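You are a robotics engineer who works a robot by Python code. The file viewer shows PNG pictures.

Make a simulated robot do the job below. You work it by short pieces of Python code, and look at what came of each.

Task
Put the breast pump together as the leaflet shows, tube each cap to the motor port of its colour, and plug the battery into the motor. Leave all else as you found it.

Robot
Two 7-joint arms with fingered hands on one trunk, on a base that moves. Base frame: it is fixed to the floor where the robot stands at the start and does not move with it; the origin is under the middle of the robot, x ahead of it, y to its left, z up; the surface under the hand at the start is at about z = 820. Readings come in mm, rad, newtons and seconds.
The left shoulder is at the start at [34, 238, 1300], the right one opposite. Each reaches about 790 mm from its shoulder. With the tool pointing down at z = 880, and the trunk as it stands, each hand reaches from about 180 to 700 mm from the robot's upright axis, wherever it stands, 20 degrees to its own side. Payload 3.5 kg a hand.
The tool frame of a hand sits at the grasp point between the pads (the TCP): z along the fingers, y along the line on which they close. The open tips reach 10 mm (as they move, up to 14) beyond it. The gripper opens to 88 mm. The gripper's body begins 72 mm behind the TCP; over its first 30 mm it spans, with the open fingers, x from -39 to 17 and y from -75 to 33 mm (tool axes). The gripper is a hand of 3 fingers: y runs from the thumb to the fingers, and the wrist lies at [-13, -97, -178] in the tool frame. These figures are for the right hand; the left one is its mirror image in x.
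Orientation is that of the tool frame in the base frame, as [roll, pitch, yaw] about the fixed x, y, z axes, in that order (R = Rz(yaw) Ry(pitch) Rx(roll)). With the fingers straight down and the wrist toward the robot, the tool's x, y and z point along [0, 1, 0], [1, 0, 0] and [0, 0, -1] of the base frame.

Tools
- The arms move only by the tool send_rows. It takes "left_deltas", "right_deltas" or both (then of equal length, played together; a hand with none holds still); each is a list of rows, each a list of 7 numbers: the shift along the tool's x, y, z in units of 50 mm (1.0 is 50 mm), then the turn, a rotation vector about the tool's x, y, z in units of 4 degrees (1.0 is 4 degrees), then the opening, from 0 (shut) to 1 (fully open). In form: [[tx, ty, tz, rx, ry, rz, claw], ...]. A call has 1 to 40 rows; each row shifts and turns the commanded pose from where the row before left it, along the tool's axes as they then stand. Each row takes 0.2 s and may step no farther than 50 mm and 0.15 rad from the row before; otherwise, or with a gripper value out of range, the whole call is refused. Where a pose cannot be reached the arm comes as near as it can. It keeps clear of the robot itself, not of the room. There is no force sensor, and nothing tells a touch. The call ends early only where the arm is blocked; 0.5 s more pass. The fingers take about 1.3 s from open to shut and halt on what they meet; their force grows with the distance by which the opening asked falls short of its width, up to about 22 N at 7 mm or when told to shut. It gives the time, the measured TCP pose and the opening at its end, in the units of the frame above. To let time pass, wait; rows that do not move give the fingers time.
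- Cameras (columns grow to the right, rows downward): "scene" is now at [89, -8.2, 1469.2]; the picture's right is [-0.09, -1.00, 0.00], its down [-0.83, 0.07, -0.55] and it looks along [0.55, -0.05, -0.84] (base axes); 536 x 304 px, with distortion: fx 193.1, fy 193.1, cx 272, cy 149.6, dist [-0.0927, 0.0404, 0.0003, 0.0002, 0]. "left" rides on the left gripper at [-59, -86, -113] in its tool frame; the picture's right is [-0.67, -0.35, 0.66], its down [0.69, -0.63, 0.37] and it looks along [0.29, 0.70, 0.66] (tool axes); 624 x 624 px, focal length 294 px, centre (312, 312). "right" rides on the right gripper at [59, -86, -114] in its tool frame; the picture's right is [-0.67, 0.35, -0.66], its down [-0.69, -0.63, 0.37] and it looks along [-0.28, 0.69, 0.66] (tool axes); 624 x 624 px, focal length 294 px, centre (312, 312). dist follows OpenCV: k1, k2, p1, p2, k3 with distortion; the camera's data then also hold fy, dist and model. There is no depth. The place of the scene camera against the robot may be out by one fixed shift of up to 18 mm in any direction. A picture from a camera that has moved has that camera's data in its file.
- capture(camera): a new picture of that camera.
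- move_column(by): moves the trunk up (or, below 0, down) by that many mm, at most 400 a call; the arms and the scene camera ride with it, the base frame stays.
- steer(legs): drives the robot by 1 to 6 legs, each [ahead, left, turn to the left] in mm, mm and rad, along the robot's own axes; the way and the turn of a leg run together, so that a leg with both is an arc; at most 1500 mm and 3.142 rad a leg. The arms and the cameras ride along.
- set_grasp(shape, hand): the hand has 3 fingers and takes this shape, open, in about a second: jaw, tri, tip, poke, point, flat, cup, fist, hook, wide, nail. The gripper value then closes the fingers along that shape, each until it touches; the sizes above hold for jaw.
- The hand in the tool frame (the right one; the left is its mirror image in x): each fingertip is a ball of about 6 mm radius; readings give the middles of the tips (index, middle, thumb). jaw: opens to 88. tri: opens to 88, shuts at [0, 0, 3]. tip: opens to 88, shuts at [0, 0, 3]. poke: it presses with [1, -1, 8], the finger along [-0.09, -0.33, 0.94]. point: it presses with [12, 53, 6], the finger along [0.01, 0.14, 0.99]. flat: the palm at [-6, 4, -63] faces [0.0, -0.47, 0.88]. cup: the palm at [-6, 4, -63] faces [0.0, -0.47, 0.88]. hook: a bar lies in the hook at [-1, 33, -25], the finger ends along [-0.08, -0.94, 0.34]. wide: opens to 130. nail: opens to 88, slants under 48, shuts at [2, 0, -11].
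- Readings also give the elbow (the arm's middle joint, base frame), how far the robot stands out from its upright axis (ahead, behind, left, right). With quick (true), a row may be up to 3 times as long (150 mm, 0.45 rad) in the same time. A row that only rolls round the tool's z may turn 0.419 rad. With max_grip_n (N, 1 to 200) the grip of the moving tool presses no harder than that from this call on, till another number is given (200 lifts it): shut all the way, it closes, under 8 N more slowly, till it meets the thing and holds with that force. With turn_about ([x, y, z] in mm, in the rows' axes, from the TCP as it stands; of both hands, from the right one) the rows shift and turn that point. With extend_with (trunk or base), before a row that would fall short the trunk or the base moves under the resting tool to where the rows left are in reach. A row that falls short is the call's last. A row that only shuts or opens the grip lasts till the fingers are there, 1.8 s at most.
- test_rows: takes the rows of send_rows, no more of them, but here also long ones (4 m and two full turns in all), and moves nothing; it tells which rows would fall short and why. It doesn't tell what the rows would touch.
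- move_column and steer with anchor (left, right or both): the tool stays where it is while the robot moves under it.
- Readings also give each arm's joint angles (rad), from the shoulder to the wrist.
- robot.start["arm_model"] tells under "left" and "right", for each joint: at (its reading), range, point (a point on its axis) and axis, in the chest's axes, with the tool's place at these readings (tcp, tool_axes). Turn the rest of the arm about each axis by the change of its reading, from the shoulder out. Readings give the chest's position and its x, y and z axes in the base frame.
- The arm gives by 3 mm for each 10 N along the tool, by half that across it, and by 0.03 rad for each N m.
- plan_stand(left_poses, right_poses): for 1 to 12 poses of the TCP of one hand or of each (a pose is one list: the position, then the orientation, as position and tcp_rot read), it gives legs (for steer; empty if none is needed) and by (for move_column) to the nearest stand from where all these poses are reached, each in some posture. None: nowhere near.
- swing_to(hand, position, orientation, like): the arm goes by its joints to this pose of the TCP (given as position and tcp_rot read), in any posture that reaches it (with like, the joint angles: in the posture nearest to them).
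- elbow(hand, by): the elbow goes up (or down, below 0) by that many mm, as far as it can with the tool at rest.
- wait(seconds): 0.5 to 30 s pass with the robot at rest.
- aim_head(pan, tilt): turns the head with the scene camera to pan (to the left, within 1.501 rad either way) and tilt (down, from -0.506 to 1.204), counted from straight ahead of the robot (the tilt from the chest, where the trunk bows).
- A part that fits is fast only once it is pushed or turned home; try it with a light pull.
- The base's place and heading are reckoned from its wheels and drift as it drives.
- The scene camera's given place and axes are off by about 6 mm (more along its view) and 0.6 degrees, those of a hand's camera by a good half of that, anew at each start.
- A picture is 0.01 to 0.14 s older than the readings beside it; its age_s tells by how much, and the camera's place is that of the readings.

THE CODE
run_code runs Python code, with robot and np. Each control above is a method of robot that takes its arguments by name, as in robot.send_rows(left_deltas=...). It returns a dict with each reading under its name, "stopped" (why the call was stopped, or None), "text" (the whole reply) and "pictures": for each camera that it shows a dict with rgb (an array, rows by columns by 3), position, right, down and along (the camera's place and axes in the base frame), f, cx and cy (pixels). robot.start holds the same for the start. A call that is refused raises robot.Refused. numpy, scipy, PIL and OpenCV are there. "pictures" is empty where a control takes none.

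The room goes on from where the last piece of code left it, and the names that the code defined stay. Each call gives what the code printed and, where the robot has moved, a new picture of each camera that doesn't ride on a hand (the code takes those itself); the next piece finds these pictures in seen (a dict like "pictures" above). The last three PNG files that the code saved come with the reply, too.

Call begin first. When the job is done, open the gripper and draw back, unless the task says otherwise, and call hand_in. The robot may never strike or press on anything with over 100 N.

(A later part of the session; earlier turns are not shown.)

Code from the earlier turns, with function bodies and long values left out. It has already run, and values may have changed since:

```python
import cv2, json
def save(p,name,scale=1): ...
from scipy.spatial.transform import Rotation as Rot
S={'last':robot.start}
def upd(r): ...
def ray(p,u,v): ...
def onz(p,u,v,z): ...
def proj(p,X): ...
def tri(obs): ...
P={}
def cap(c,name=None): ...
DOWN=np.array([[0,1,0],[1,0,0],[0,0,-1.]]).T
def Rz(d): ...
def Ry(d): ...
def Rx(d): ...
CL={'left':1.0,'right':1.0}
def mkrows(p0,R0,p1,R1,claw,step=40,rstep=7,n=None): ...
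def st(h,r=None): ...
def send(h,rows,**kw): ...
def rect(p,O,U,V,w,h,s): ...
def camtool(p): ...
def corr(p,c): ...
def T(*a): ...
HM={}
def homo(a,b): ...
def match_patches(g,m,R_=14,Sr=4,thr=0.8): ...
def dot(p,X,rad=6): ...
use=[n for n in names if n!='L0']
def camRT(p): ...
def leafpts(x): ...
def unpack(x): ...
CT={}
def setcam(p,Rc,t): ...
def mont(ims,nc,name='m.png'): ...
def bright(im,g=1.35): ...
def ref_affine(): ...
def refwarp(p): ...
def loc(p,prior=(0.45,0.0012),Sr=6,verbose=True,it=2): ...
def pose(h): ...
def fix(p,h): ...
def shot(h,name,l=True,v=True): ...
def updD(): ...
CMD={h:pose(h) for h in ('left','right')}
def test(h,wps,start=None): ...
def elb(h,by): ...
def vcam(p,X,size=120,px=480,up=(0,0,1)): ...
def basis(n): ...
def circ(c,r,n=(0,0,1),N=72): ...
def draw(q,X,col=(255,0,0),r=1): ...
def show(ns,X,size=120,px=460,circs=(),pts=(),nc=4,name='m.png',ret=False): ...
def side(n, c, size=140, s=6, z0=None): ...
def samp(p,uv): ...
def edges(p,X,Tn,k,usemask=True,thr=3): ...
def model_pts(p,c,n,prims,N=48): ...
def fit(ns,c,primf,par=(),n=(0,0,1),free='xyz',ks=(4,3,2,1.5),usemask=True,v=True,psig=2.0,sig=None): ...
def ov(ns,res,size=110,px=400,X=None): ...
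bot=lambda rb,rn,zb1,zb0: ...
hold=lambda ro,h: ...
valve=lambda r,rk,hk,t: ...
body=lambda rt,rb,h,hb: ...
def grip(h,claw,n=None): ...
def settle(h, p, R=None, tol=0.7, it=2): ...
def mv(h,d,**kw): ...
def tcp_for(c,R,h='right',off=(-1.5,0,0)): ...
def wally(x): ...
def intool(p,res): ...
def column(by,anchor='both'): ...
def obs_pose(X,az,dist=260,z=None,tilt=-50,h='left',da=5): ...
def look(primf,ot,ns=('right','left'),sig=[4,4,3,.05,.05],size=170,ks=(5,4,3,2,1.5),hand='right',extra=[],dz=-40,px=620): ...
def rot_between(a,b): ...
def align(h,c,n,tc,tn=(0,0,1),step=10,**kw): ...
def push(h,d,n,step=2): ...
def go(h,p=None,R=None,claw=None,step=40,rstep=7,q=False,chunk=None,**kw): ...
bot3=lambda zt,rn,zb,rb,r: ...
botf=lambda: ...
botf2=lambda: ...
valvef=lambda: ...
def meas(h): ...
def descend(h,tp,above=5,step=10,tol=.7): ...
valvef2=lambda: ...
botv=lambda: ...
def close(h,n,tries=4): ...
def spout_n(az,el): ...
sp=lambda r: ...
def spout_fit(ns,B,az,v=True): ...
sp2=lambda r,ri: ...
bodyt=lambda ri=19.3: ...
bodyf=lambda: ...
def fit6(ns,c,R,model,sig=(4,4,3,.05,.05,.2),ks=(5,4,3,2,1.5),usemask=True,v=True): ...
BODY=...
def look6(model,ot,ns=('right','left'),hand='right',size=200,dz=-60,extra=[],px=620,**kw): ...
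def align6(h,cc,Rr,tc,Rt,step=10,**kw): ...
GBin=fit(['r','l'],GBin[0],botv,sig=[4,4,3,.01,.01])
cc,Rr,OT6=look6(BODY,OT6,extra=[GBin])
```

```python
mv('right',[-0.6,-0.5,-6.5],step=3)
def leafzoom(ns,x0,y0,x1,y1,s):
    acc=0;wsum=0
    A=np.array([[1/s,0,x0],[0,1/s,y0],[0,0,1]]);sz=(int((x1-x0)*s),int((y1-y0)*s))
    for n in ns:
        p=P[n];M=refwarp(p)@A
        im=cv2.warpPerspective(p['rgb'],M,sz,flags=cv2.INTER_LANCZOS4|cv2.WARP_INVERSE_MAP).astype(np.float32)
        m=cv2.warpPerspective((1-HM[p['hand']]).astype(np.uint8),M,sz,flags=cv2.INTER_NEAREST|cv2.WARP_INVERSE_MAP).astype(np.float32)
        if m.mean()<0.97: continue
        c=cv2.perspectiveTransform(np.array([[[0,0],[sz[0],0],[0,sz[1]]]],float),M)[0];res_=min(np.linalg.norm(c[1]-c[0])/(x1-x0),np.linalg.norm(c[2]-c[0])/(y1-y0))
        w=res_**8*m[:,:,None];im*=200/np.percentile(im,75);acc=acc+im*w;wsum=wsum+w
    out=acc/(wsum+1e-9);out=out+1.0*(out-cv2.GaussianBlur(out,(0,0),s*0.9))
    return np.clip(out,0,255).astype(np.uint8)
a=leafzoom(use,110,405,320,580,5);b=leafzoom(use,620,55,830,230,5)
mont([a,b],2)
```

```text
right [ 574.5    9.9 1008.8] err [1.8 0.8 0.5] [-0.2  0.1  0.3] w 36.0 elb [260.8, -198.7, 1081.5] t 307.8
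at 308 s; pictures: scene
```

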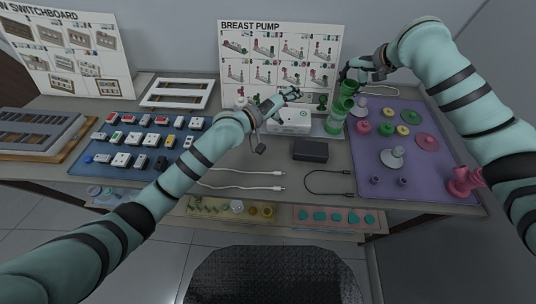

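View /workdir/runs/start0/m.png

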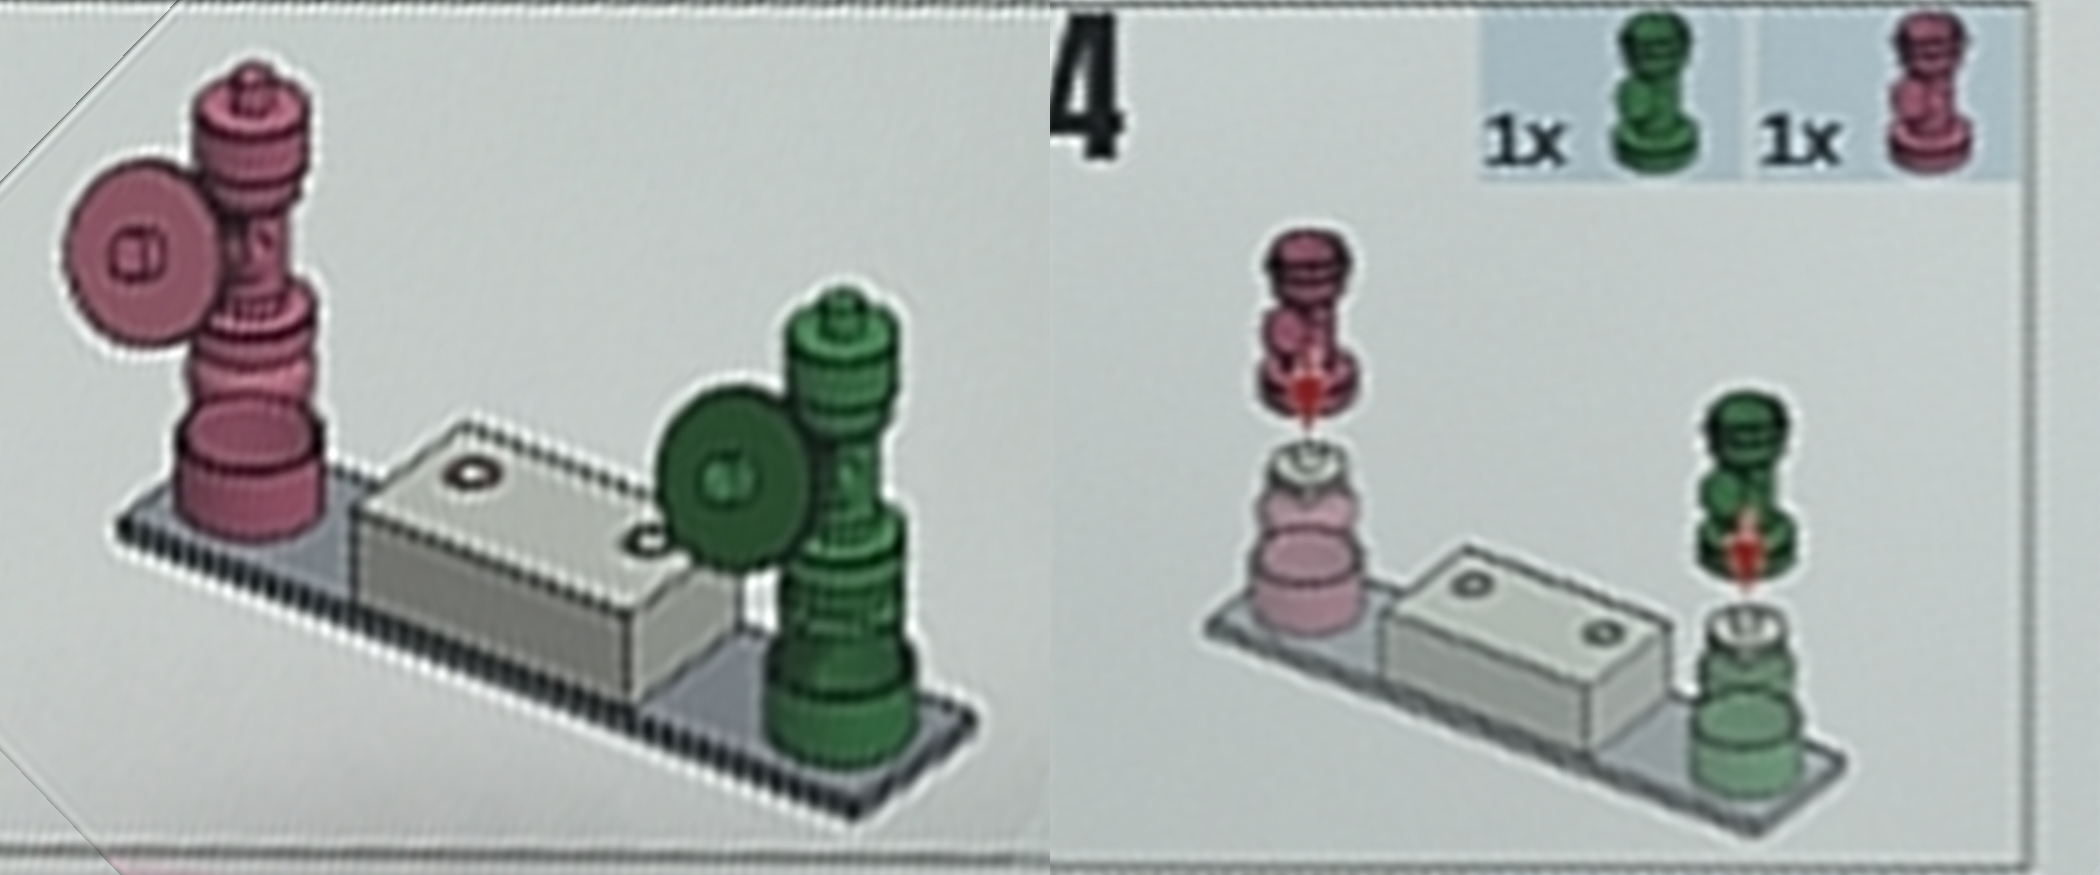

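```python
def turn(h,deg,center,dz=0,rstep=5,q=False):
    n=int(np.ceil(abs(deg)/15))
    p0,R0=CMD[h];c=np.array([center[0],center[1],0.]);rows=[];pp,RR=p0,R0
    for i in range(1,n+1):
        Rd=Rz(deg*i/n);p1=c+Rd@(p0-c)+[0,0,dz*i/n];R1=Rd@R0
        rows+=mkrows(pp,RR,p1,R1,CL[h],rstep=rstep);pp,RR=p1,R1
    r=send(h,rows);CMD[h]=(pp,RR)
    if r['stopped']: CMD[h]=pose(h);print('!!STOP',r['stopped'])
    p1,R1=pose(h)
    if not q: print(h,np.round(p1,1),'err',np.round(p1-pp,1),np.round(np.degrees(Rot.from_matrix(R1@RR.T).as_rotvec()),1),'w',r[h+'_width'],'elb',r[h+'_elbow'],'j',r[h+'_joint angles'][4:])
    return r
mv('right',[0,0,-2.5],step=3)
shot('left','l0');shot('right','r0')
cen=CMD['right'][0]+CMD['right'][1]@np.array([-1.3,0,0])
turn('right',-35,cen);shot('left','l1')
turn('right',-35,cen);shot('left','l2');shot('right','r2')
mont([side(n,[573.3,8.5,0],size=100,s=6,z0=860) for n in ['l0','l1','l2']],3)
```

```text
right [ 574.     9.4 1007.1] err [1.3 0.3 1.3] [-0.2  0.1  0.2] w 36.1 elb [259.9, -196.8, 1077.6] t 308.5
loc 37 dt [-1.51 -0.65  0.16] dr [ 0.13 -0.05 -0.05] rms 0.028
loc 116 dt [ 1.11 -0.02  0.08] dr [0.01 0.03 0.02] rms 0.022
right [ 574.1    8.6 1007.5] err [ 0.6 -0.6  1.7] [ 0.  -0.3  0.1] w 36.0 elb [271.1, -178.6, 1074.1] j [1.189, -1.878, 1.456]
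loc 37 dt [-1.49 -0.63  0.06] dr [ 0.13 -0.06 -0.05] rms 0.027
right [ 575.8    9.8 1007.3] err [1.6 1.  1.5] [-0.2  0.   0.4] w 35.8 elb [299.8, -122.9, 1068.3] j [1.276, -2.529, 2.295]
loc 37 dt [-1.39 -0.6  -0.01] dr [ 0.13 -0.05 -0.05] rms 0.026
loc 37 dt [-0.54  0.73  0.5 ] dr [ 0.02 -0.    0.03] rms 0.043
at 313 s; pictures: scene, m.png
```

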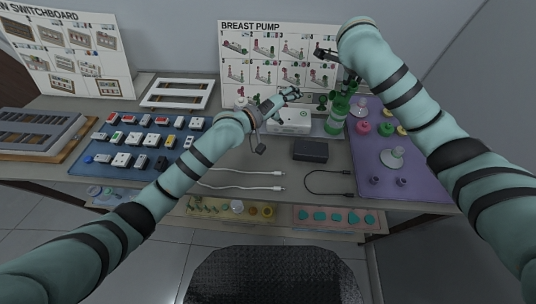

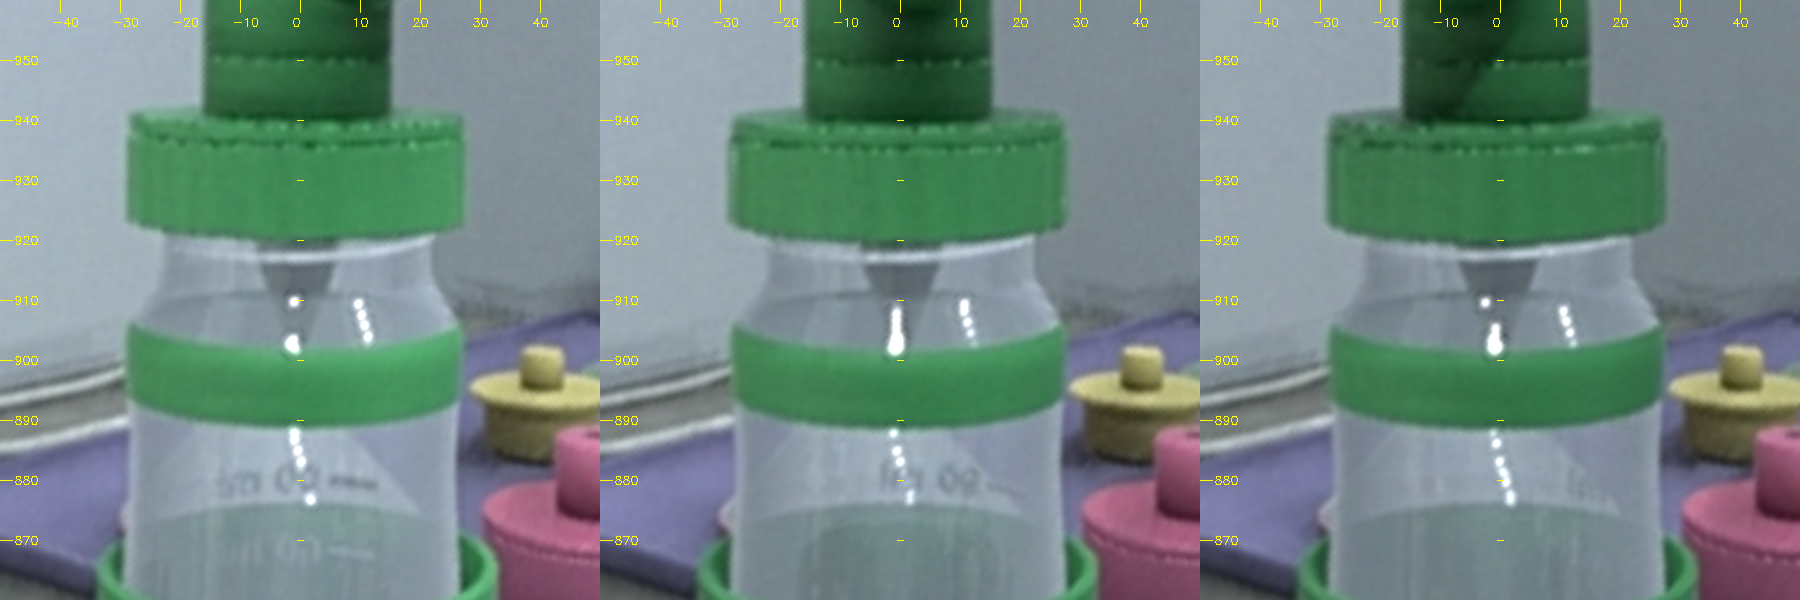

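```python
mv('right',[0,0,2],step=3)
grip('right',0.55);grip('right',0.72)
mv('right',[0,0,40],step=15)
shot('right','r');shot('left','l')
cc,Rr,parts=fit6(['r','l'],[573.3,8.5,1023.7],Rz(106),BODY,ks=(8,6,4,3,2,1.5))
GBin=fit(['r','l'],GBin[0],botv,sig=[4,4,3,.01,.01])
mont(ov(['r','l'],parts+[GBin],px=620,size=200,X=cc-[0,0,60]),2)
def side_R(h,psi,tilt):
    # tool z heading psi, tilted down; camera up
    z=spout_n(psi,-tilt);up=spout_n(psi,90-tilt);x=-up if h=='left' else up
    return np.c_[x,np.cross(z,x),z]
for psi in (-50,-35,-65):
    Rh=side_R('left',psi,30);tpL=np.array([573.3,8.5,896])-Rh@np.array([1.5,0,3])
    print(psi,'wrist',tpL+Rh@[13,-97,-178],'cam',tpL+Rh@CT['left'][0])
    test('left',[(tpL-Rh[:,2]*90+[0,0,30],Rh),(tpL,Rh)])
print(T('cr7',53,452,'cr2',138,323,'cl6',551,333))
```

```text
right [ 576.5    9.7 1007.4] err [ 2.3  0.9 -0.4] [-0.2  0.2  0.3] w 35.8 elb [298.8, -119.5, 1065.8] t 313.8
grip right 47.9 [[5.3, 30.7, 3.0], [-9.2, 30.1, 3.1], [0.1, -30.5, 2.1]] None
grip right 62.2 [[5.1, 37.1, 3.6], [-8.3, 38.0, 2.7], [0.1, -39.4, 3.0]] None
right [ 576.1    8.6 1046.9] err [ 1.9 -0.2 -0.9] [-0.3  0.1  0.3] w 62.2 elb [308.5, -127.0, 1095.5] t 318.2
loc 46 dt [0.94 0.3  1.64] dr [-0.01 -0.07  0.01] rms 0.038
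loc 37 dt [-1.49 -0.57  0.12] dr [ 0.13 -0.05 -0.05] rms 0.026
fit6 c [ 574.25    8.8  1024.56] z [0. 0. 1.] az 105.4 med 0.3 223
fit c [574.05   8.84 927.75] n [-0.01  0.01  1.  ] par [] med 0.31 135
-50 wrist [394.54  70.63 976.54] cam [ 462.72    8.57 1006.76]
5 rows: every row is in reach
-35 wrist [384.55  22.25 976.54] cam [ 466.47  -20.05 1006.76]
5 rows: left hand would fall short: row 4, 5 (row 4: the arm would meet the robot's body; short by 18.0 mm and 0.244 rad; no clear posture reaches the last pose from here; it does with the base 0.0 mm ahead and -100.0 to the left; it does with the tool turned by [-0.209, 0.157, -0.454] rad about the base axes; with extend_with the robot looks for a place from which the rows are in reach)
-65 wrist [416.71 114.78 976.54] cam [ 466.51   37.19 1006.76]
4 rows: every row is in reach
(array([468.51, 122.59, 861.12]), array([0.08, 0.17, 0.1 ]))
at 318 s; pictures: scene, m.png
```

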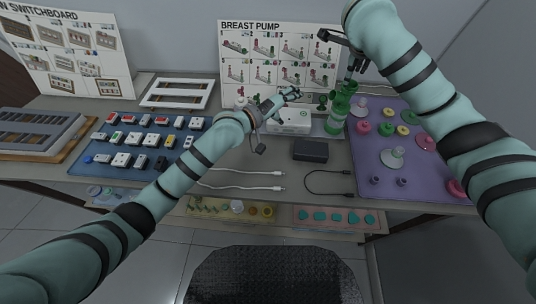

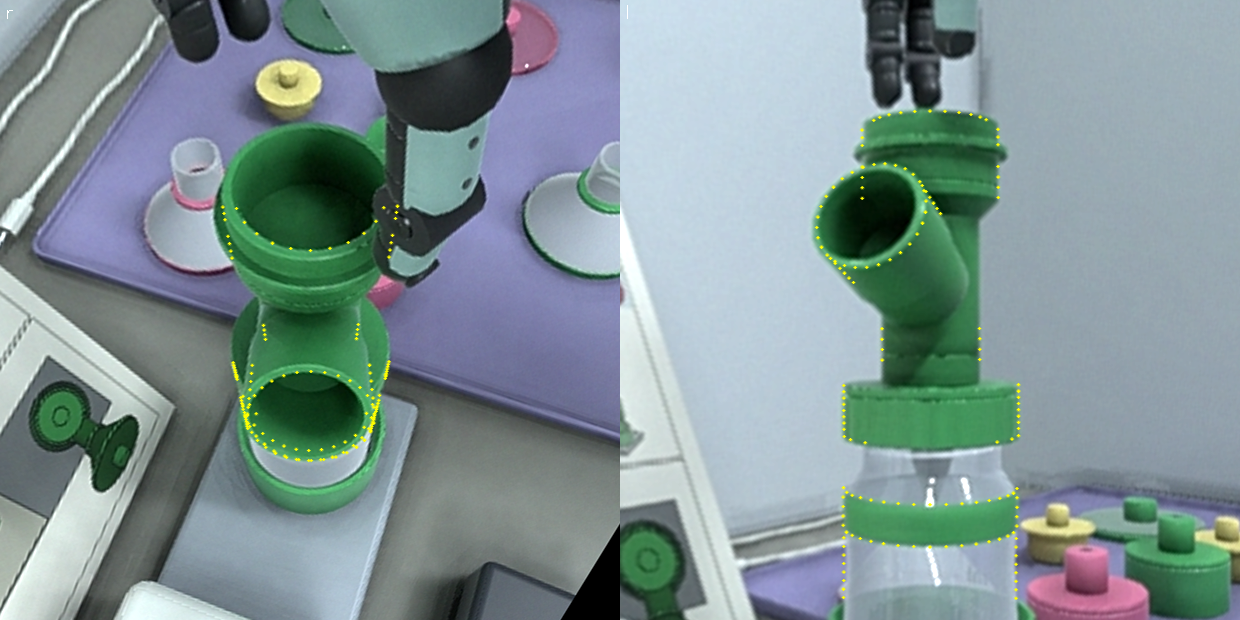

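```python
Rh=side_R('left',-56,30);tpL=np.array([573.8,8.7,896])-Rh@np.array([1.5,0,2])
go('left',[470,190,990],None)
go('left',tpL-Rh[:,2]*150+[0,0,10],Rh,claw=0.9)
go('left',tpL-Rh[:,2]*70,Rh,step=20)
settle('left',tpL-Rh[:,2]*70)
p=shot('left','l');shot('right','r')
mont([bright(p['rgb'],1.2),bright(P['r']['rgb'],1.3)],2)
```

```text
left [466.  189.6 989.5] err [-4.  -0.4 -0.5] [ 0.3 -0.  -0. ] w 87.7 elb [144.0, 519.0, 919.3] t 319.3
left [499.  115.  982.1] err [-1.6 -2.2 -1.2] [ 0.4  0.1 -0.3] w 81.0 elb [223.9, 442.5, 956.0] t 324.2
left [538.   59.4 934.4] err [-1.3 -0.3  1.1] [ 0.5  0.  -0.2] w 81.0 elb [243.8, 398.3, 982.3] t 325.7
settle left [ 0.2 -0.3 -0.3] cmd-off [1.4 0.3 0. ]
loc 132 dt [ 0.11 -0.24  0.31] dr [0.07 0.01 0.  ] rms 0.022
loc 46 dt [-0.06  0.17  0.07] dr [-0.04  0.04  0.04] rms 0.032
at 327 s; pictures: scene, m.png
```

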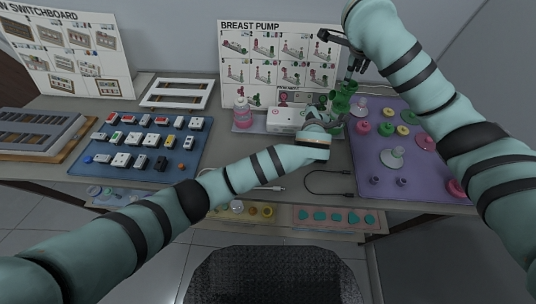

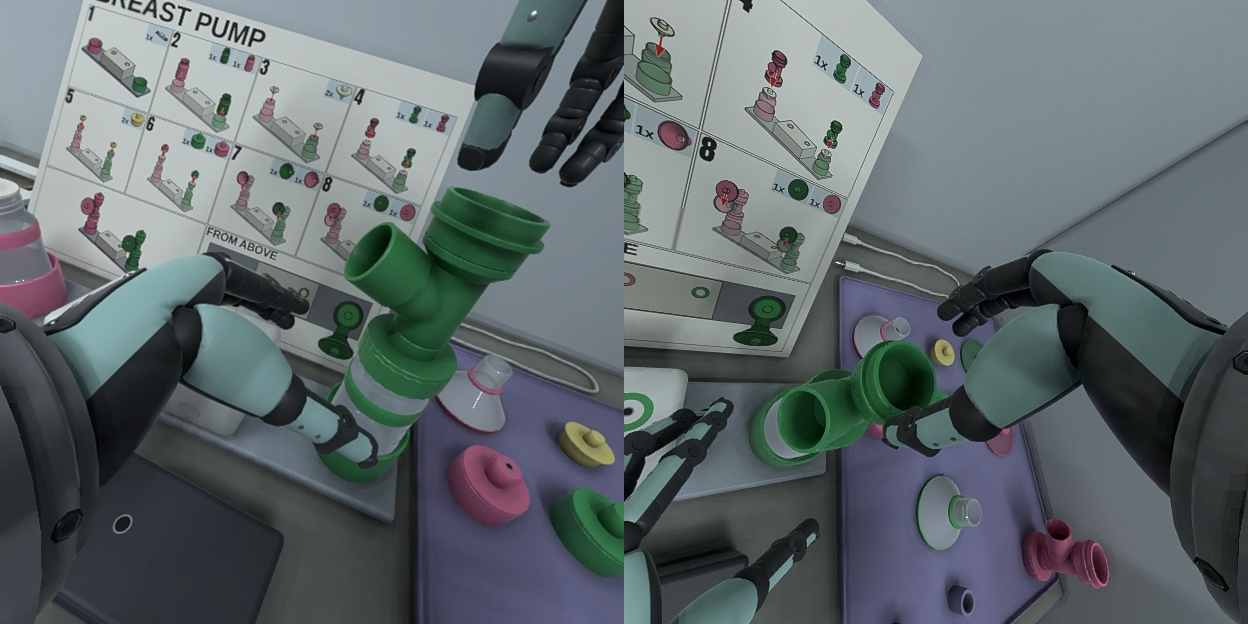

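```python
mv('left',Rh[:,2]*70,step=10);settle('left',tpL)
shot('right','r0')
close('left',22)
Rs=Rz(65)@DOWN
top=np.array([573.8,8.7,1024.5])
tp=tcp_for(top-[0,0,4],Rs,off=(-1.3,0,0))
test('right',[(tp+[0,0,30],Rz(10)@DOWN),(tp+[0,0,30],Rs),(tp,Rs),(tp,Rz(10)@DOWN),(tp,Rz(-55)@DOWN)])
go('right',tp+[0,0,30],Rs)
shot('right','r');shot('left','l')
cc,Rr,parts=fit6(['r','l'],cc,Rr,BODY,ks=(6,4,3,2,1.5))
mont([bright(P['r0']['rgb'])]+ov(['r','l'],parts+[GBin],px=624,size=220,X=cc-[0,0,70]),3)
```

```text
left [573.5   8.2 897.3] err [-1.2 -1.6 -1. ] [ 0.5  0.  -0.2] w 81.0 elb [277.6, 338.8, 1046.1] t 328.8
settle left [-0.9 -0.1  0.4] cmd-off [1.2 2.  1.3]
loc 46 dt [-0.01  0.14 -0.03] dr [-0.03  0.04  0.04] rms 0.031
grip left 45.0 [[-5.2, 28.9, 2.7], [10.1, 29.9, 3.2], [-1.7, -30.8, 2.3]] None
closed left 44.6 [[-5.2, 28.9, 2.7], [10.1, 29.9, 3.2], [-1.7, -30.8, 2.3]]
10 rows: every row is in reach
right [ 573.6    9.4 1050.6] err [1.  0.1 0.1] [ 0.3 -0.2  0.2] w 62.2 elb [293.5, -163.0, 1101.0] t 336.7
loc 69 dt [-0.64 -0.74  0.16] dr [-0.02 -0.04  0.03] rms 0.03
loc 75 dt [-0.42 -0.54 -1.34] dr [ 0.04 -0.07 -0.06] rms 0.019
fit6 c [ 571.26   10.34 1025.22] z [-0.01  0.02  1.  ] az 104.4 med 0.51 183
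at 337 s; pictures: scene, m.png
```

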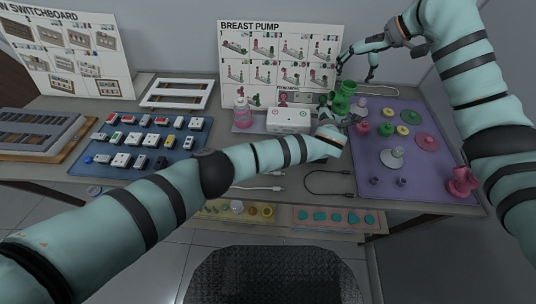

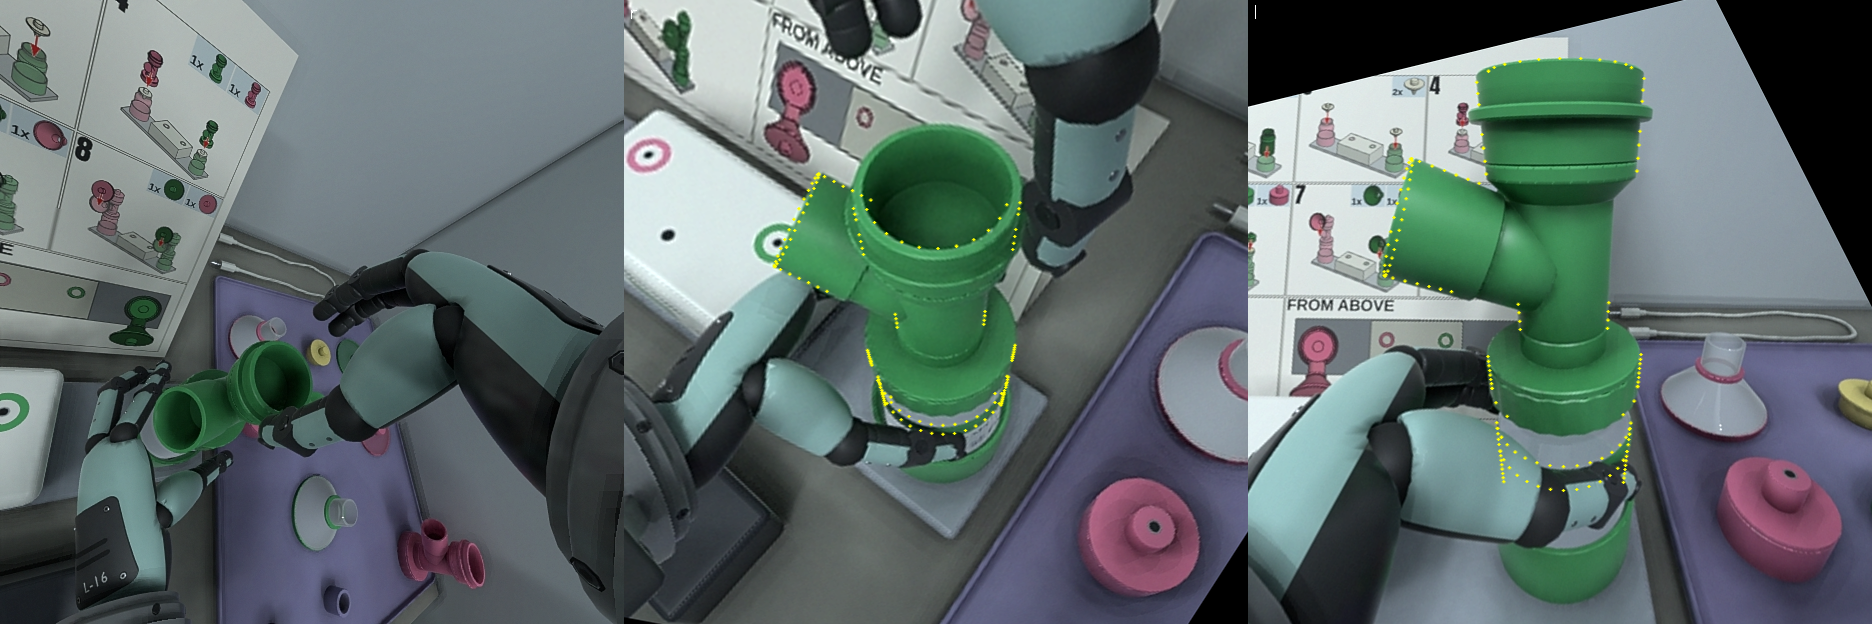

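```python
def body_state(cc,Rr,daz=0,ns=('right','left'),tag=None):
    nm=[]
    for h in ns: shot(h,h[0],v=False);nm.append(h[0])
    best=None
    return fit6(nm,cc,Rz(daz)@Rr,BODY,ks=(8,6,4,3,2,1.5),sig=(3,3,2,.03,.03,.3))
top=np.array([572.3,9.6,1024.8])
tp=tcp_for(top-[0,0,4],Rs,off=(-1.3,0,0))
descend('right',tp)
close('right',22)
mv('right',[0,0,-1],q=True)
ims=[]
for i in range(4):
    turn('right',-30,top,dz=-0.3)
    cc,Rr,parts=body_state(cc,Rr,-30);print('   left',S['last']['left_width'],np.round(np.degrees(Rot.from_matrix(pose('left')[1]@CMD['left'][1].T).as_rotvec()),1))
    ims.append(ov(['l'],parts,px=460,size=200,X=top-[0,0,75])[0]);ims.append(vcam(P['r'],top-[0,0,110],120,460)['rgb'])
mont(ims[::2]+ims[1::2],4)
```

```text
descend err [ 0.6  0.4 -1.1]
grip right 33.1 [[5.7, 22.9, 3.0], [-10.2, 23.6, 2.7], [0.8, -25.1, 1.4]] None
closed right 32.5 [[5.7, 22.9, 3.0], [-10.2, 23.6, 2.7], [-0.6, -25.3, 2.1]]
right [ 571.6   11.4 1024.6] err [0.5 0.1 5.1] [ 0.4 -0.5  0.5] w 32.1 elb [269.0, -177.6, 1070.5] j [1.564, -1.747, 0.511]
fit6 c [ 570.46   10.81 1024.61] z [-0.01  0.01  1.  ] az 75.2 med 0.29 163
   left 44.5 [ 0.4  0.2 -0.3]
right [ 573.8    9.7 1023.2] err [ 1.7 -1.9  4. ] [ 0.1 -0.2  0.4] w 31.7 elb [275.3, -176.0, 1074.3] j [1.314, -1.892, 1.194]
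fit6 c [ 571.99   10.62 1024.4 ] z [0.01 0.01 1.  ] az 45.6 med 0.41 164
   left 44.3 [ 0.4  0.3 -0.3]
right [ 574.3    9.7 1023. ] err [ 1.2 -1.8  4.1] [-0.1 -0.1  0.3] w 31.6 elb [294.0, -143.6, 1075.7] j [1.286, -2.318, 1.909]
fit6 c [ 573.14   11.   1023.99] z [0.01 0.02 1.  ] az 15.2 med 0.37 148
   left 44.2 [ 0.4  0.3 -0.3]
right [ 575.     9.6 1023.3] err [ 1.1 -1.2  4.7] [-0.3 -0.   0.4] w 31.9 elb [321.7, -118.4, 1110.8] j [1.714, -2.834, 2.84]
fit6 c [ 576.38   10.49 1023.85] z [0.03 0.01 1.  ] az -14.5 med 0.39 145
   left 43.9 [ 0.4  0.2 -0.3]
at 350 s; pictures: scene, m.png
```

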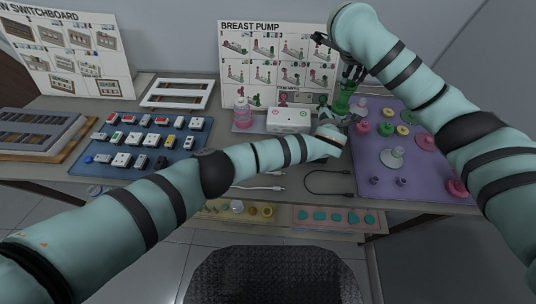

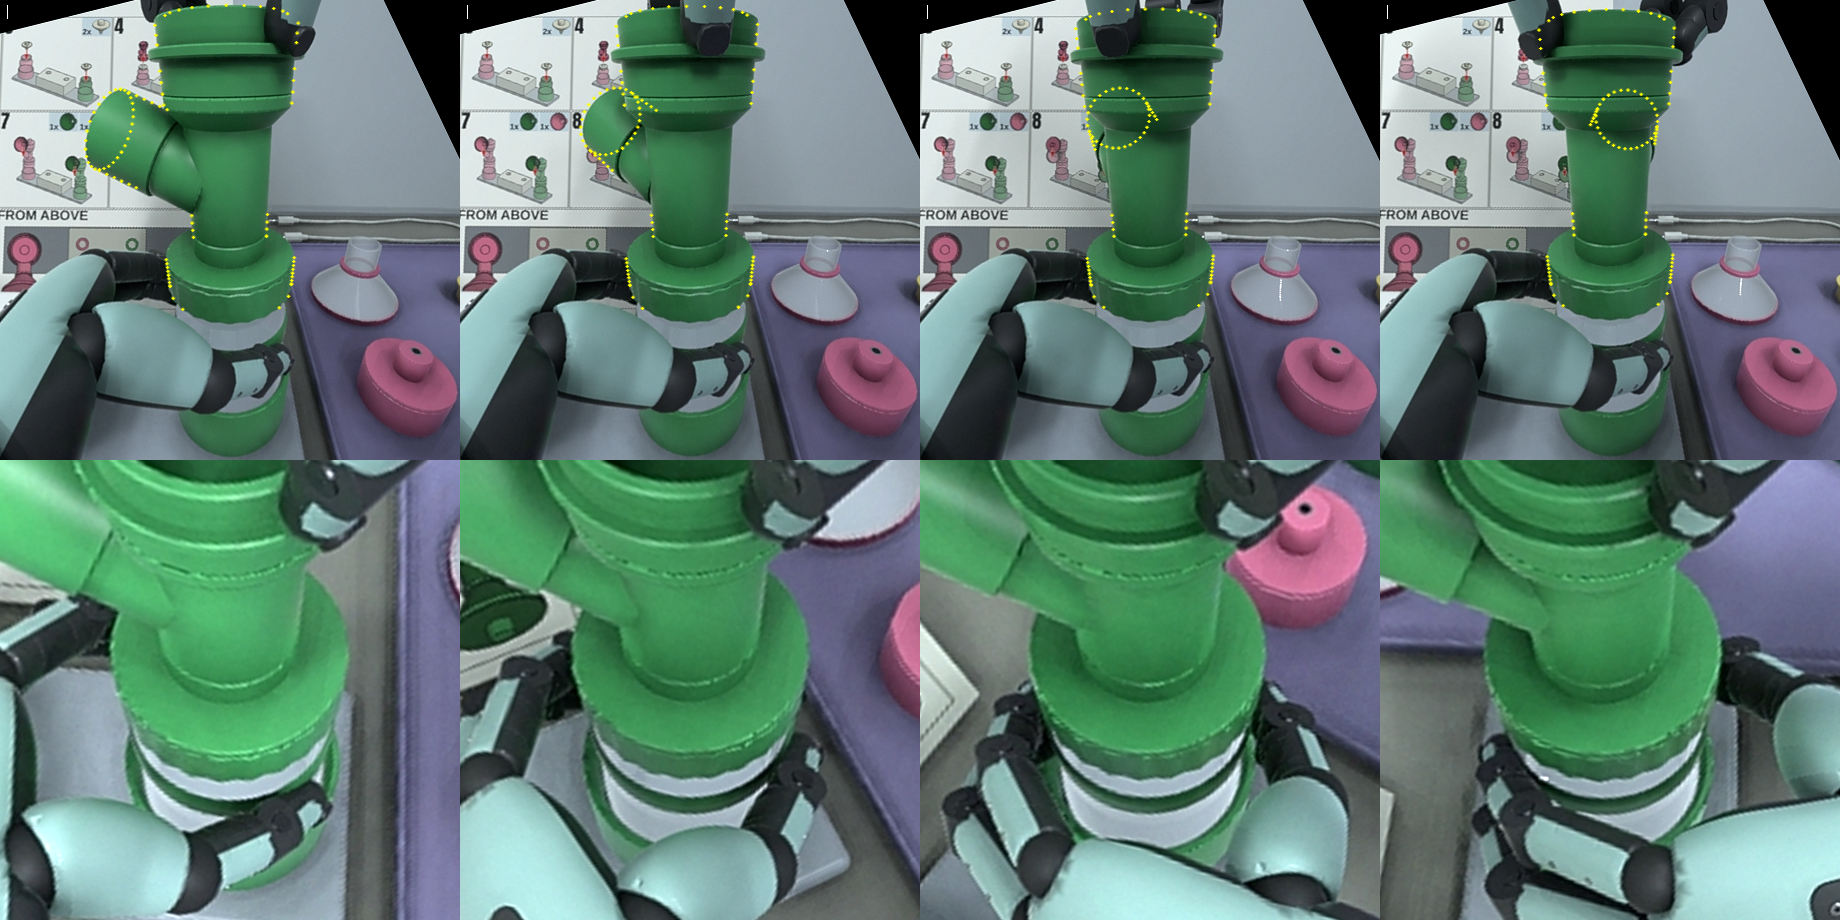

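```python
def rewind(top,yaw,depth=12,lift=30,n=22):
    grip('right',0.55);grip('right',0.72)
    p=CMD['right'][0].copy();y0=np.degrees(np.arctan2(*CMD['right'][1][[1,0],1]))
    go('right',[p[0],p[1],top[2]+lift-4],step=15,q=True)
    Rs=Rz(yaw)@DOWN;tp=tcp_for(top-[0,0,depth],Rs,off=(-1.3,-1,0))
    go('right',[tp[0],tp[1],top[2]+lift-4],Rs,q=True)
    descend('right',tp);close('right',n)
def stroke(deg,n,top):
    global cc,Rr,parts
    ims=[]
    cen=CMD['right'][0]+CMD['right'][1]@np.array([-1.3,-1.5,0])
    for i in range(n):
        az0=np.degrees(np.arctan2(Rr[1,0],Rr[0,0]))
        turn('right',deg,cen,dz=deg/90)
        cc,Rr,parts=body_state(cc,Rr,deg);az1=np.degrees(np.arctan2(Rr[1,0],Rr[0,0]))
        da=(az1-az0+180)%360-180
        print('   daz',round(da,1),'left',S['last']['left_width'],np.round(np.degrees(Rot.from_matrix(pose('left')[1]@CMD['left'][1].T).as_rotvec()),1))
        ims.append(ov(['l'],parts,px=460,size=220,X=top-[0,0,75])[0]);ims.append(ov(['r'],parts,px=460,size=200,X=top-[0,0,60])[0])
        if abs(da-deg)>10: break
    mont(ims[::2]+ims[1::2],len(ims)//2)
top=np.array([573.3,9.2,1023.8])
rewind(top,65)
stroke(-30,4,top)
```

```text
grip right 48.5 [[4.6, 30.1, 2.9], [-8.5, 29.4, 3.0], [0.4, -31.8, 1.6]] None
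grip right 61.2 [[4.3, 38.0, 3.2], [-8.5, 36.6, 3.1], [0.2, -39.1, 2.2]] None
descend err [-0.5  1.   1.3]
grip right 34.7 [[4.7, 25.0, 2.3], [-9.9, 21.6, 2.6], [0.5, -25.0, 2.2]] None
closed right 34.7 [[4.7, 25.0, 2.3], [-9.9, 21.6, 2.6], [0.5, -25.0, 2.2]]
right [ 574.    10.3 1010.5] err [-0.  -1.4 -0.3] [ 0.1 -0.1  0.4] w 34.0 elb [267.5, -184.2, 1073.4] j [1.553, -1.682, 0.494]
fit6 c [ 572.83   12.39 1025.27] z [0.01 0.03 1.  ] az -41.7 med 0.28 118
   daz -27.2 left 42.8 [ 0.4  0.2 -0.3]
right [ 574.7   10.8 1011.8] err [-0.2 -0.4  1.4] [ 0.2 -0.4  0.2] w 33.7 elb [270.6, -178.0, 1070.5] j [1.285, -1.845, 1.189]
fit6 c [ 574.31   11.94 1025.71] z [0.03 0.01 1.  ] az -72.1 med 0.25 104
   daz -30.3 left 42.8 [ 0.4  0.2 -0.3]
right [ 576.5    9.8 1011.8] err [ 1.  -0.4  1.7] [ 0.  -0.1  0.1] w 33.6 elb [293.4, -146.9, 1073.7] j [1.265, -2.262, 1.902]
fit6 c [ 577.91    9.85 1025.36] z [0.04 0.   1.  ] az -104.1 med 0.44 102
   daz -32.1 left 42.8 [ 0.5  0.4 -0.2]
right [ 577.3    8.5 1010.4] err [ 1.8 -0.7  0.6] [-0.3 -0.2  0.4] w 33.5 elb [316.8, -117.6, 1094.2] j [1.634, -2.798, 2.793]
fit6 c [ 578.21    9.22 1024.97] z [ 0.03 -0.    1.  ] az -133.4 med 0.38 112
   daz -29.3 left 43.0 [ 0.5  0.3 -0.2]
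at 373 s; pictures: scene, m.png
```

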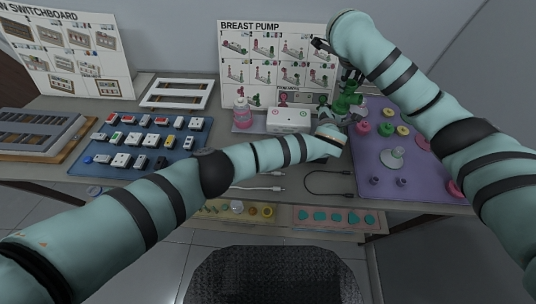

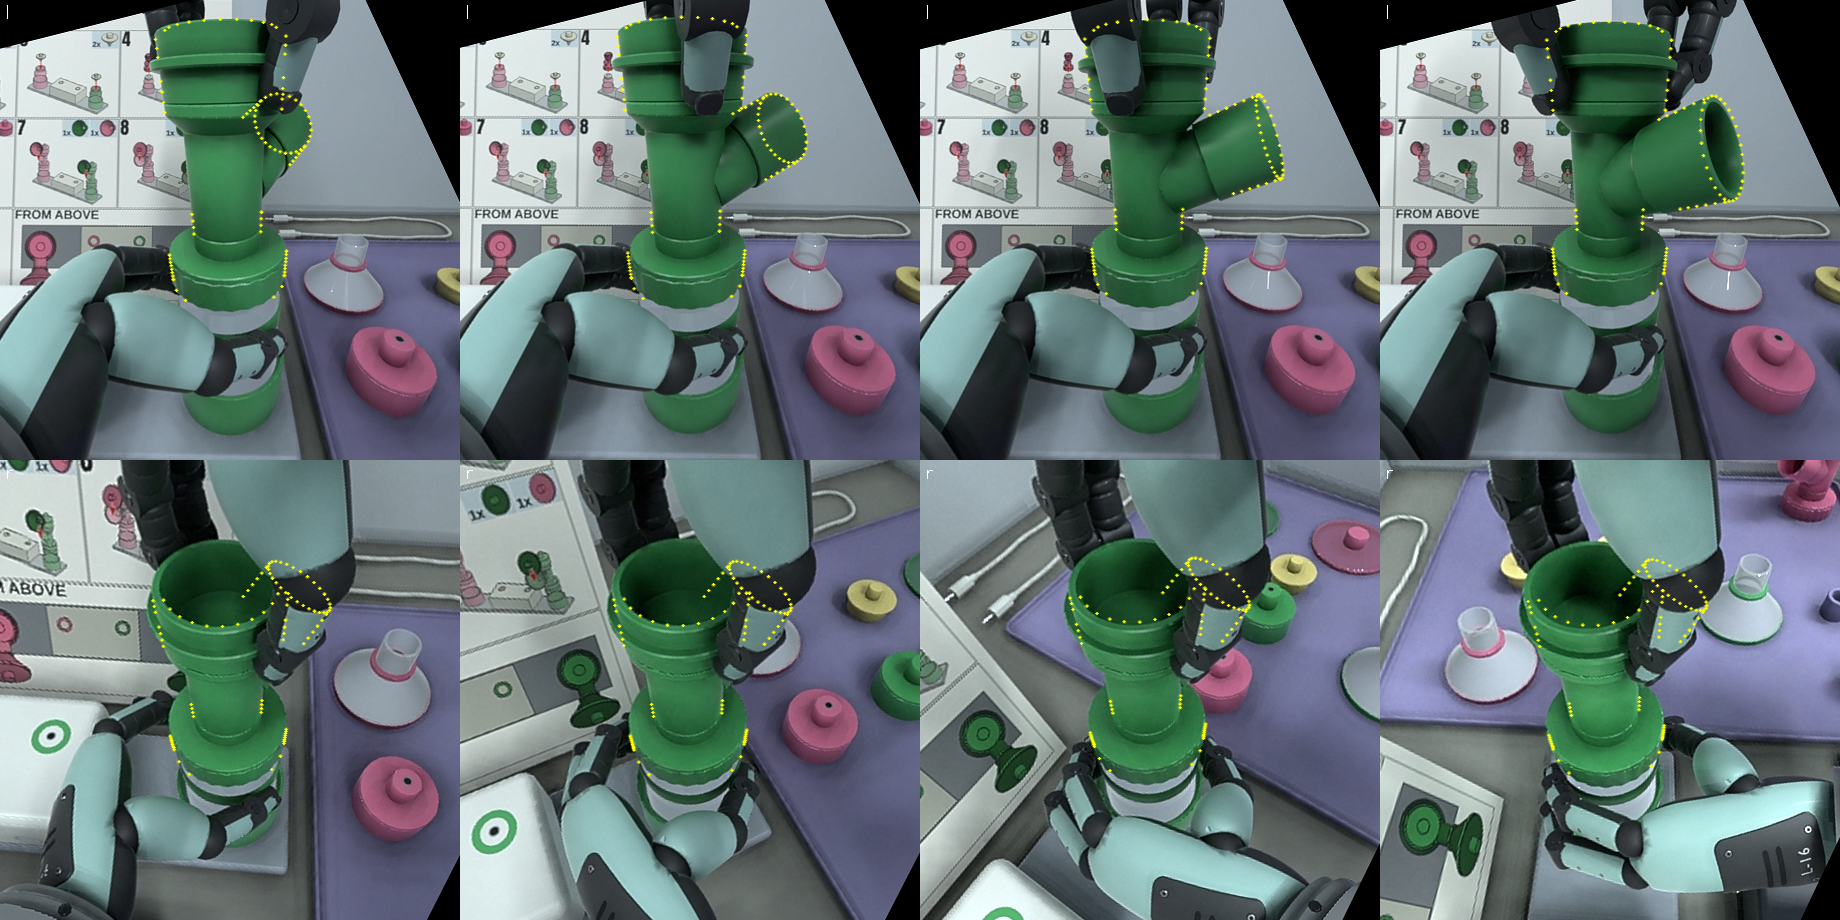

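```python
def release(h='right',to=0.72):
    w=S['last'][h+'_width']
    if (w+14)/88<to: grip(h,(w+14)/88)
    grip(h,to)
release();mv('right',[0,0,42],step=15)
go('right',CMD['right'][0],Rz(30)@DOWN)
shot('left','lh')
release('left',0.85)
mv('left',-Rh[:,2]*60,step=15)
cc,Rr,parts=body_state(cc,Rr,0)
GBin=fit(['r','l'],GBin[0],botv,sig=[4,4,3,.01,.01]);print('gap',cc[2]-GBin[0][2])
mont(ov(['lh','l','r'],parts+[GBin],px=620,size=200,X=top-[0,0,75]),3)
```

```text
grip right 47.2 [[5.2, 30.1, 3.8], [-9.3, 29.6, 3.2], [-0.2, -29.8, 2.5]] None
grip right 62.3 [[4.8, 38.6, 2.9], [-9.1, 36.7, 3.0], [0.2, -39.4, 2.6]] None
right [ 575.9    9.2 1052.9] err [0.4 0.  1.1] [ 0.1 -0.   0.1] w 62.4 elb [330.4, -137.0, 1164.4] t 379.0
right [ 576.3    7.7 1053.2] err [ 0.8 -1.5  1.4] [-0.1  0.1  0.4] w 62.4 elb [276.0, -200.9, 1118.1] t 382.0
loc 89 dt [ 0.82  1.02 -0.3 ] dr [ 0.02 -0.06  0.08] rms 0.02
grip left 58.9 [[-5.0, 33.5, 3.9], [9.3, 34.6, 3.1], [-0.3, -36.3, 3.3]] None
grip left 75.6 [[-5.0, 43.9, 3.9], [8.7, 43.0, 2.5], [-0.2, -44.2, 3.2]] None
left [542.5  54.1 929.9] err [-2.9 -0.5  0.3] [ 0.5  0.2 -0.2] w 75.7 elb [273.4, 404.5, 1010.8] t 386.5
fit6 c [ 574.38    7.44 1022.58] z [ 0.04 -0.01  1.  ] az -130.5 med 0.39 151
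fit c [573.     8.43 926.95] n [ 0.01 -0.    1.  ] par [] med 0.23 135
gap 95.63652597149792
at 386 s; pictures: scene, m.png
```

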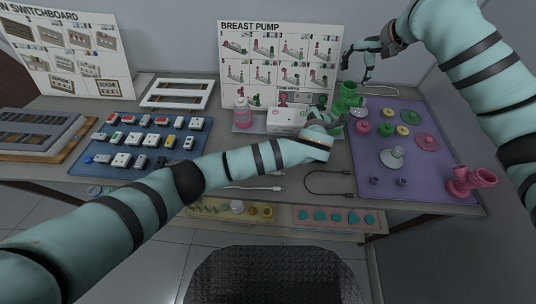

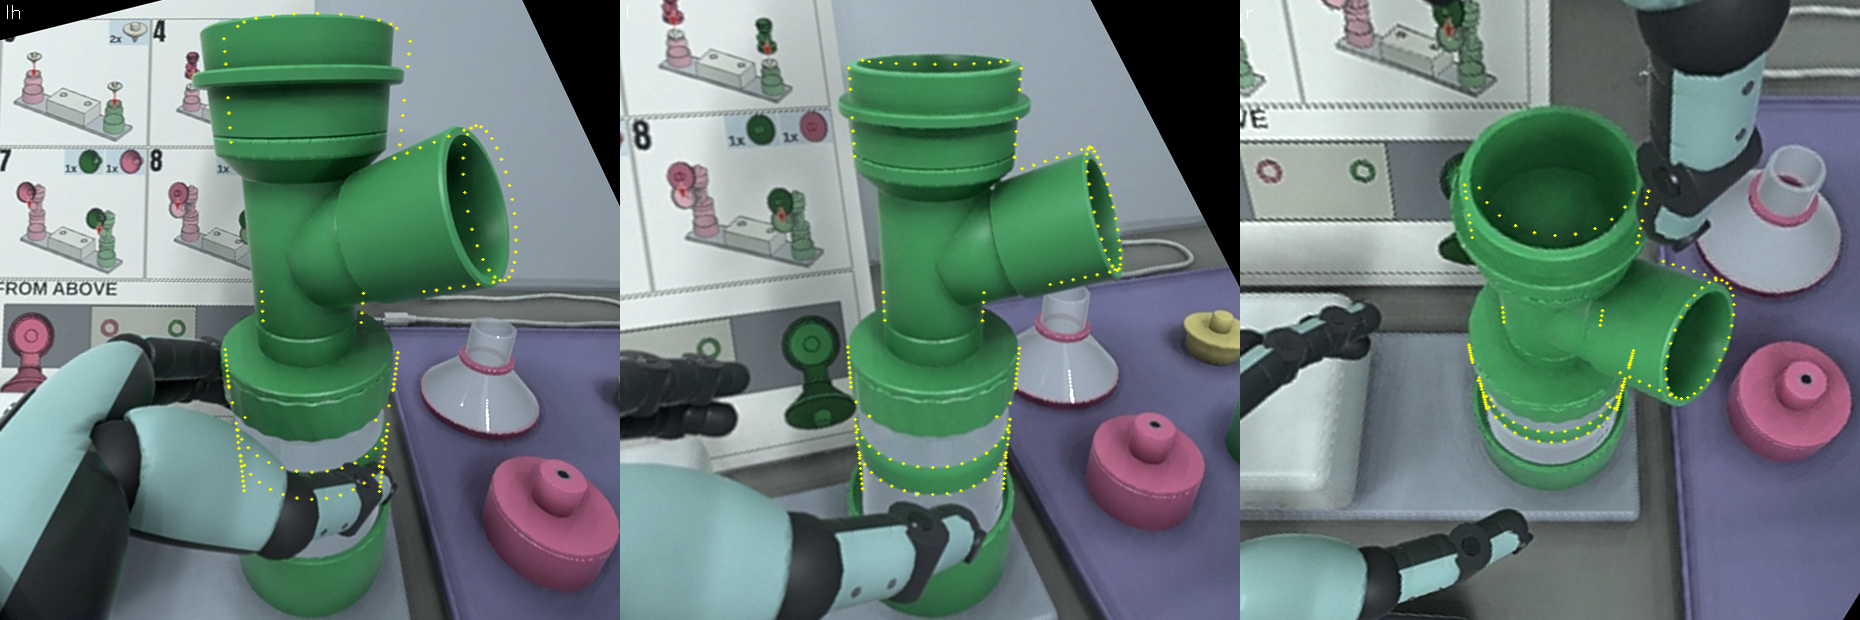

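```python
cc,Rr,parts=fit6(['r','l'],[573,8.4,1022],Rz(-131),BODY,ks=(6,4,3,2,1.5),sig=(3,3,2,.004,.004,.3));print('gap',cc[2]-GBin[0][2])
ims=ov(['l','r'],parts+[GBin],px=620,size=200,X=top-[0,0,75]);mont(ims,2,'n.png')
top=cc.copy()
tpL=np.array([573.2,8.4,896])-Rh@np.array([1.5,0,0])
mv('left',tpL-meas('left'),step=10);settle('left',tpL)
Rs=Rz(80)@DOWN;tp=tcp_for(top-[0,0,12],Rs,off=(-1.3,-1,0))
go('right',[tp[0],tp[1],top[2]+28],Rs)
descend('right',tp);close('right',22)
close('left',22)
mv('right',[0,0,-1.5],q=True)
stroke(-30,4,top)
```

```text
fit6 c [ 571.8     8.59 1021.79] z [ 0.01 -0.    1.  ] az -130.7 med 0.29 191
gap 94.83974805865137
left [573.6   7.5 897.5] err [-2.4 -1.6  0.2] [ 0.4  0.2 -0.2] w 75.7 elb [277.3, 336.7, 1043.1] t 388.4
settle left [-0.  -0.3  0.2] cmd-off [ 2.4  1.3 -0. ]
right [ 570.1    9.4 1051.4] err [-0.6 -0.4  1.6] [-0.   0.4  0.2] w 62.4 elb [304.5, -165.5, 1125.7] t 390.4
descend err [-0.3  0.6  0.4]
grip right 35.9 [[5.3, 25.2, 3.7], [-9.9, 24.4, 2.8], [-0.1, -24.7, 1.9]] None
closed right 36.7 [[5.4, 23.8, 3.0], [-8.4, 24.1, 2.8], [0.4, -26.0, 1.9]]
grip left 44.2 [[-5.9, 28.5, 3.4], [9.8, 30.1, 2.6], [0.5, -31.0, 2.4]] None
closed left 43.8 [[-5.9, 28.5, 3.4], [9.8, 30.1, 2.6], [0.5, -31.0, 2.4]]
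right [ 572.    10.9 1008.5] err [ 1.  -0.8  2.4] [ 0.4 -0.3  0.6] w 33.9 elb [273.4, -187.3, 1087.2] j [1.751, -1.642, 0.173]
fit6 c [ 572.5    11.79 1022.57] z [-0.    0.02  1.  ] az -158.0 med 0.45 141
   daz -27.3 left 43.7 [ 0.4  0.2 -0.3]
right [ 573.1   12.3 1008.3] err [1.1 0.8 2.6] [ 0.3 -0.4  0.2] w 33.2 elb [267.8, -194.6, 1085.6] j [1.407, -1.634, 0.86]
fit6 c [ 573.59   14.44 1021.44] z [0.04 0.03 1.  ] az 173.2 med 0.5 149
   daz -28.8 left 43.8 [ 0.4  0.2 -0.3]
right [ 573.    10.2 1008.5] err [ 0.2 -0.6  3.1] [ 0.1 -0.2  0.4] w 33.2 elb [279.9, -179.0, 1090.2] j [1.278, -1.95, 1.59]
fit6 c [ 575.86   11.85 1019.88] z [ 0.07 -0.01  1.  ] az 139.9 med 0.5 147
   daz -33.3 left 43.2 [ 0.4  0.2 -0.3]
right [ 574.5    7.6 1007.6] err [ 1.4 -2.2  2.5] [-0.2  0.1  0.2] w 33.0 elb [303.5, -139.8, 1095.0] j [1.414, -2.452, 2.334]
fit6 c [ 576.59    9.29 1020.86] z [ 0.07 -0.07  0.99] az 108.9 med 0.29 126
   daz -31.0 left 43.5 [ 0.4  0.2 -0.3]
at 408 s; pictures: scene, n.png, m.png
```

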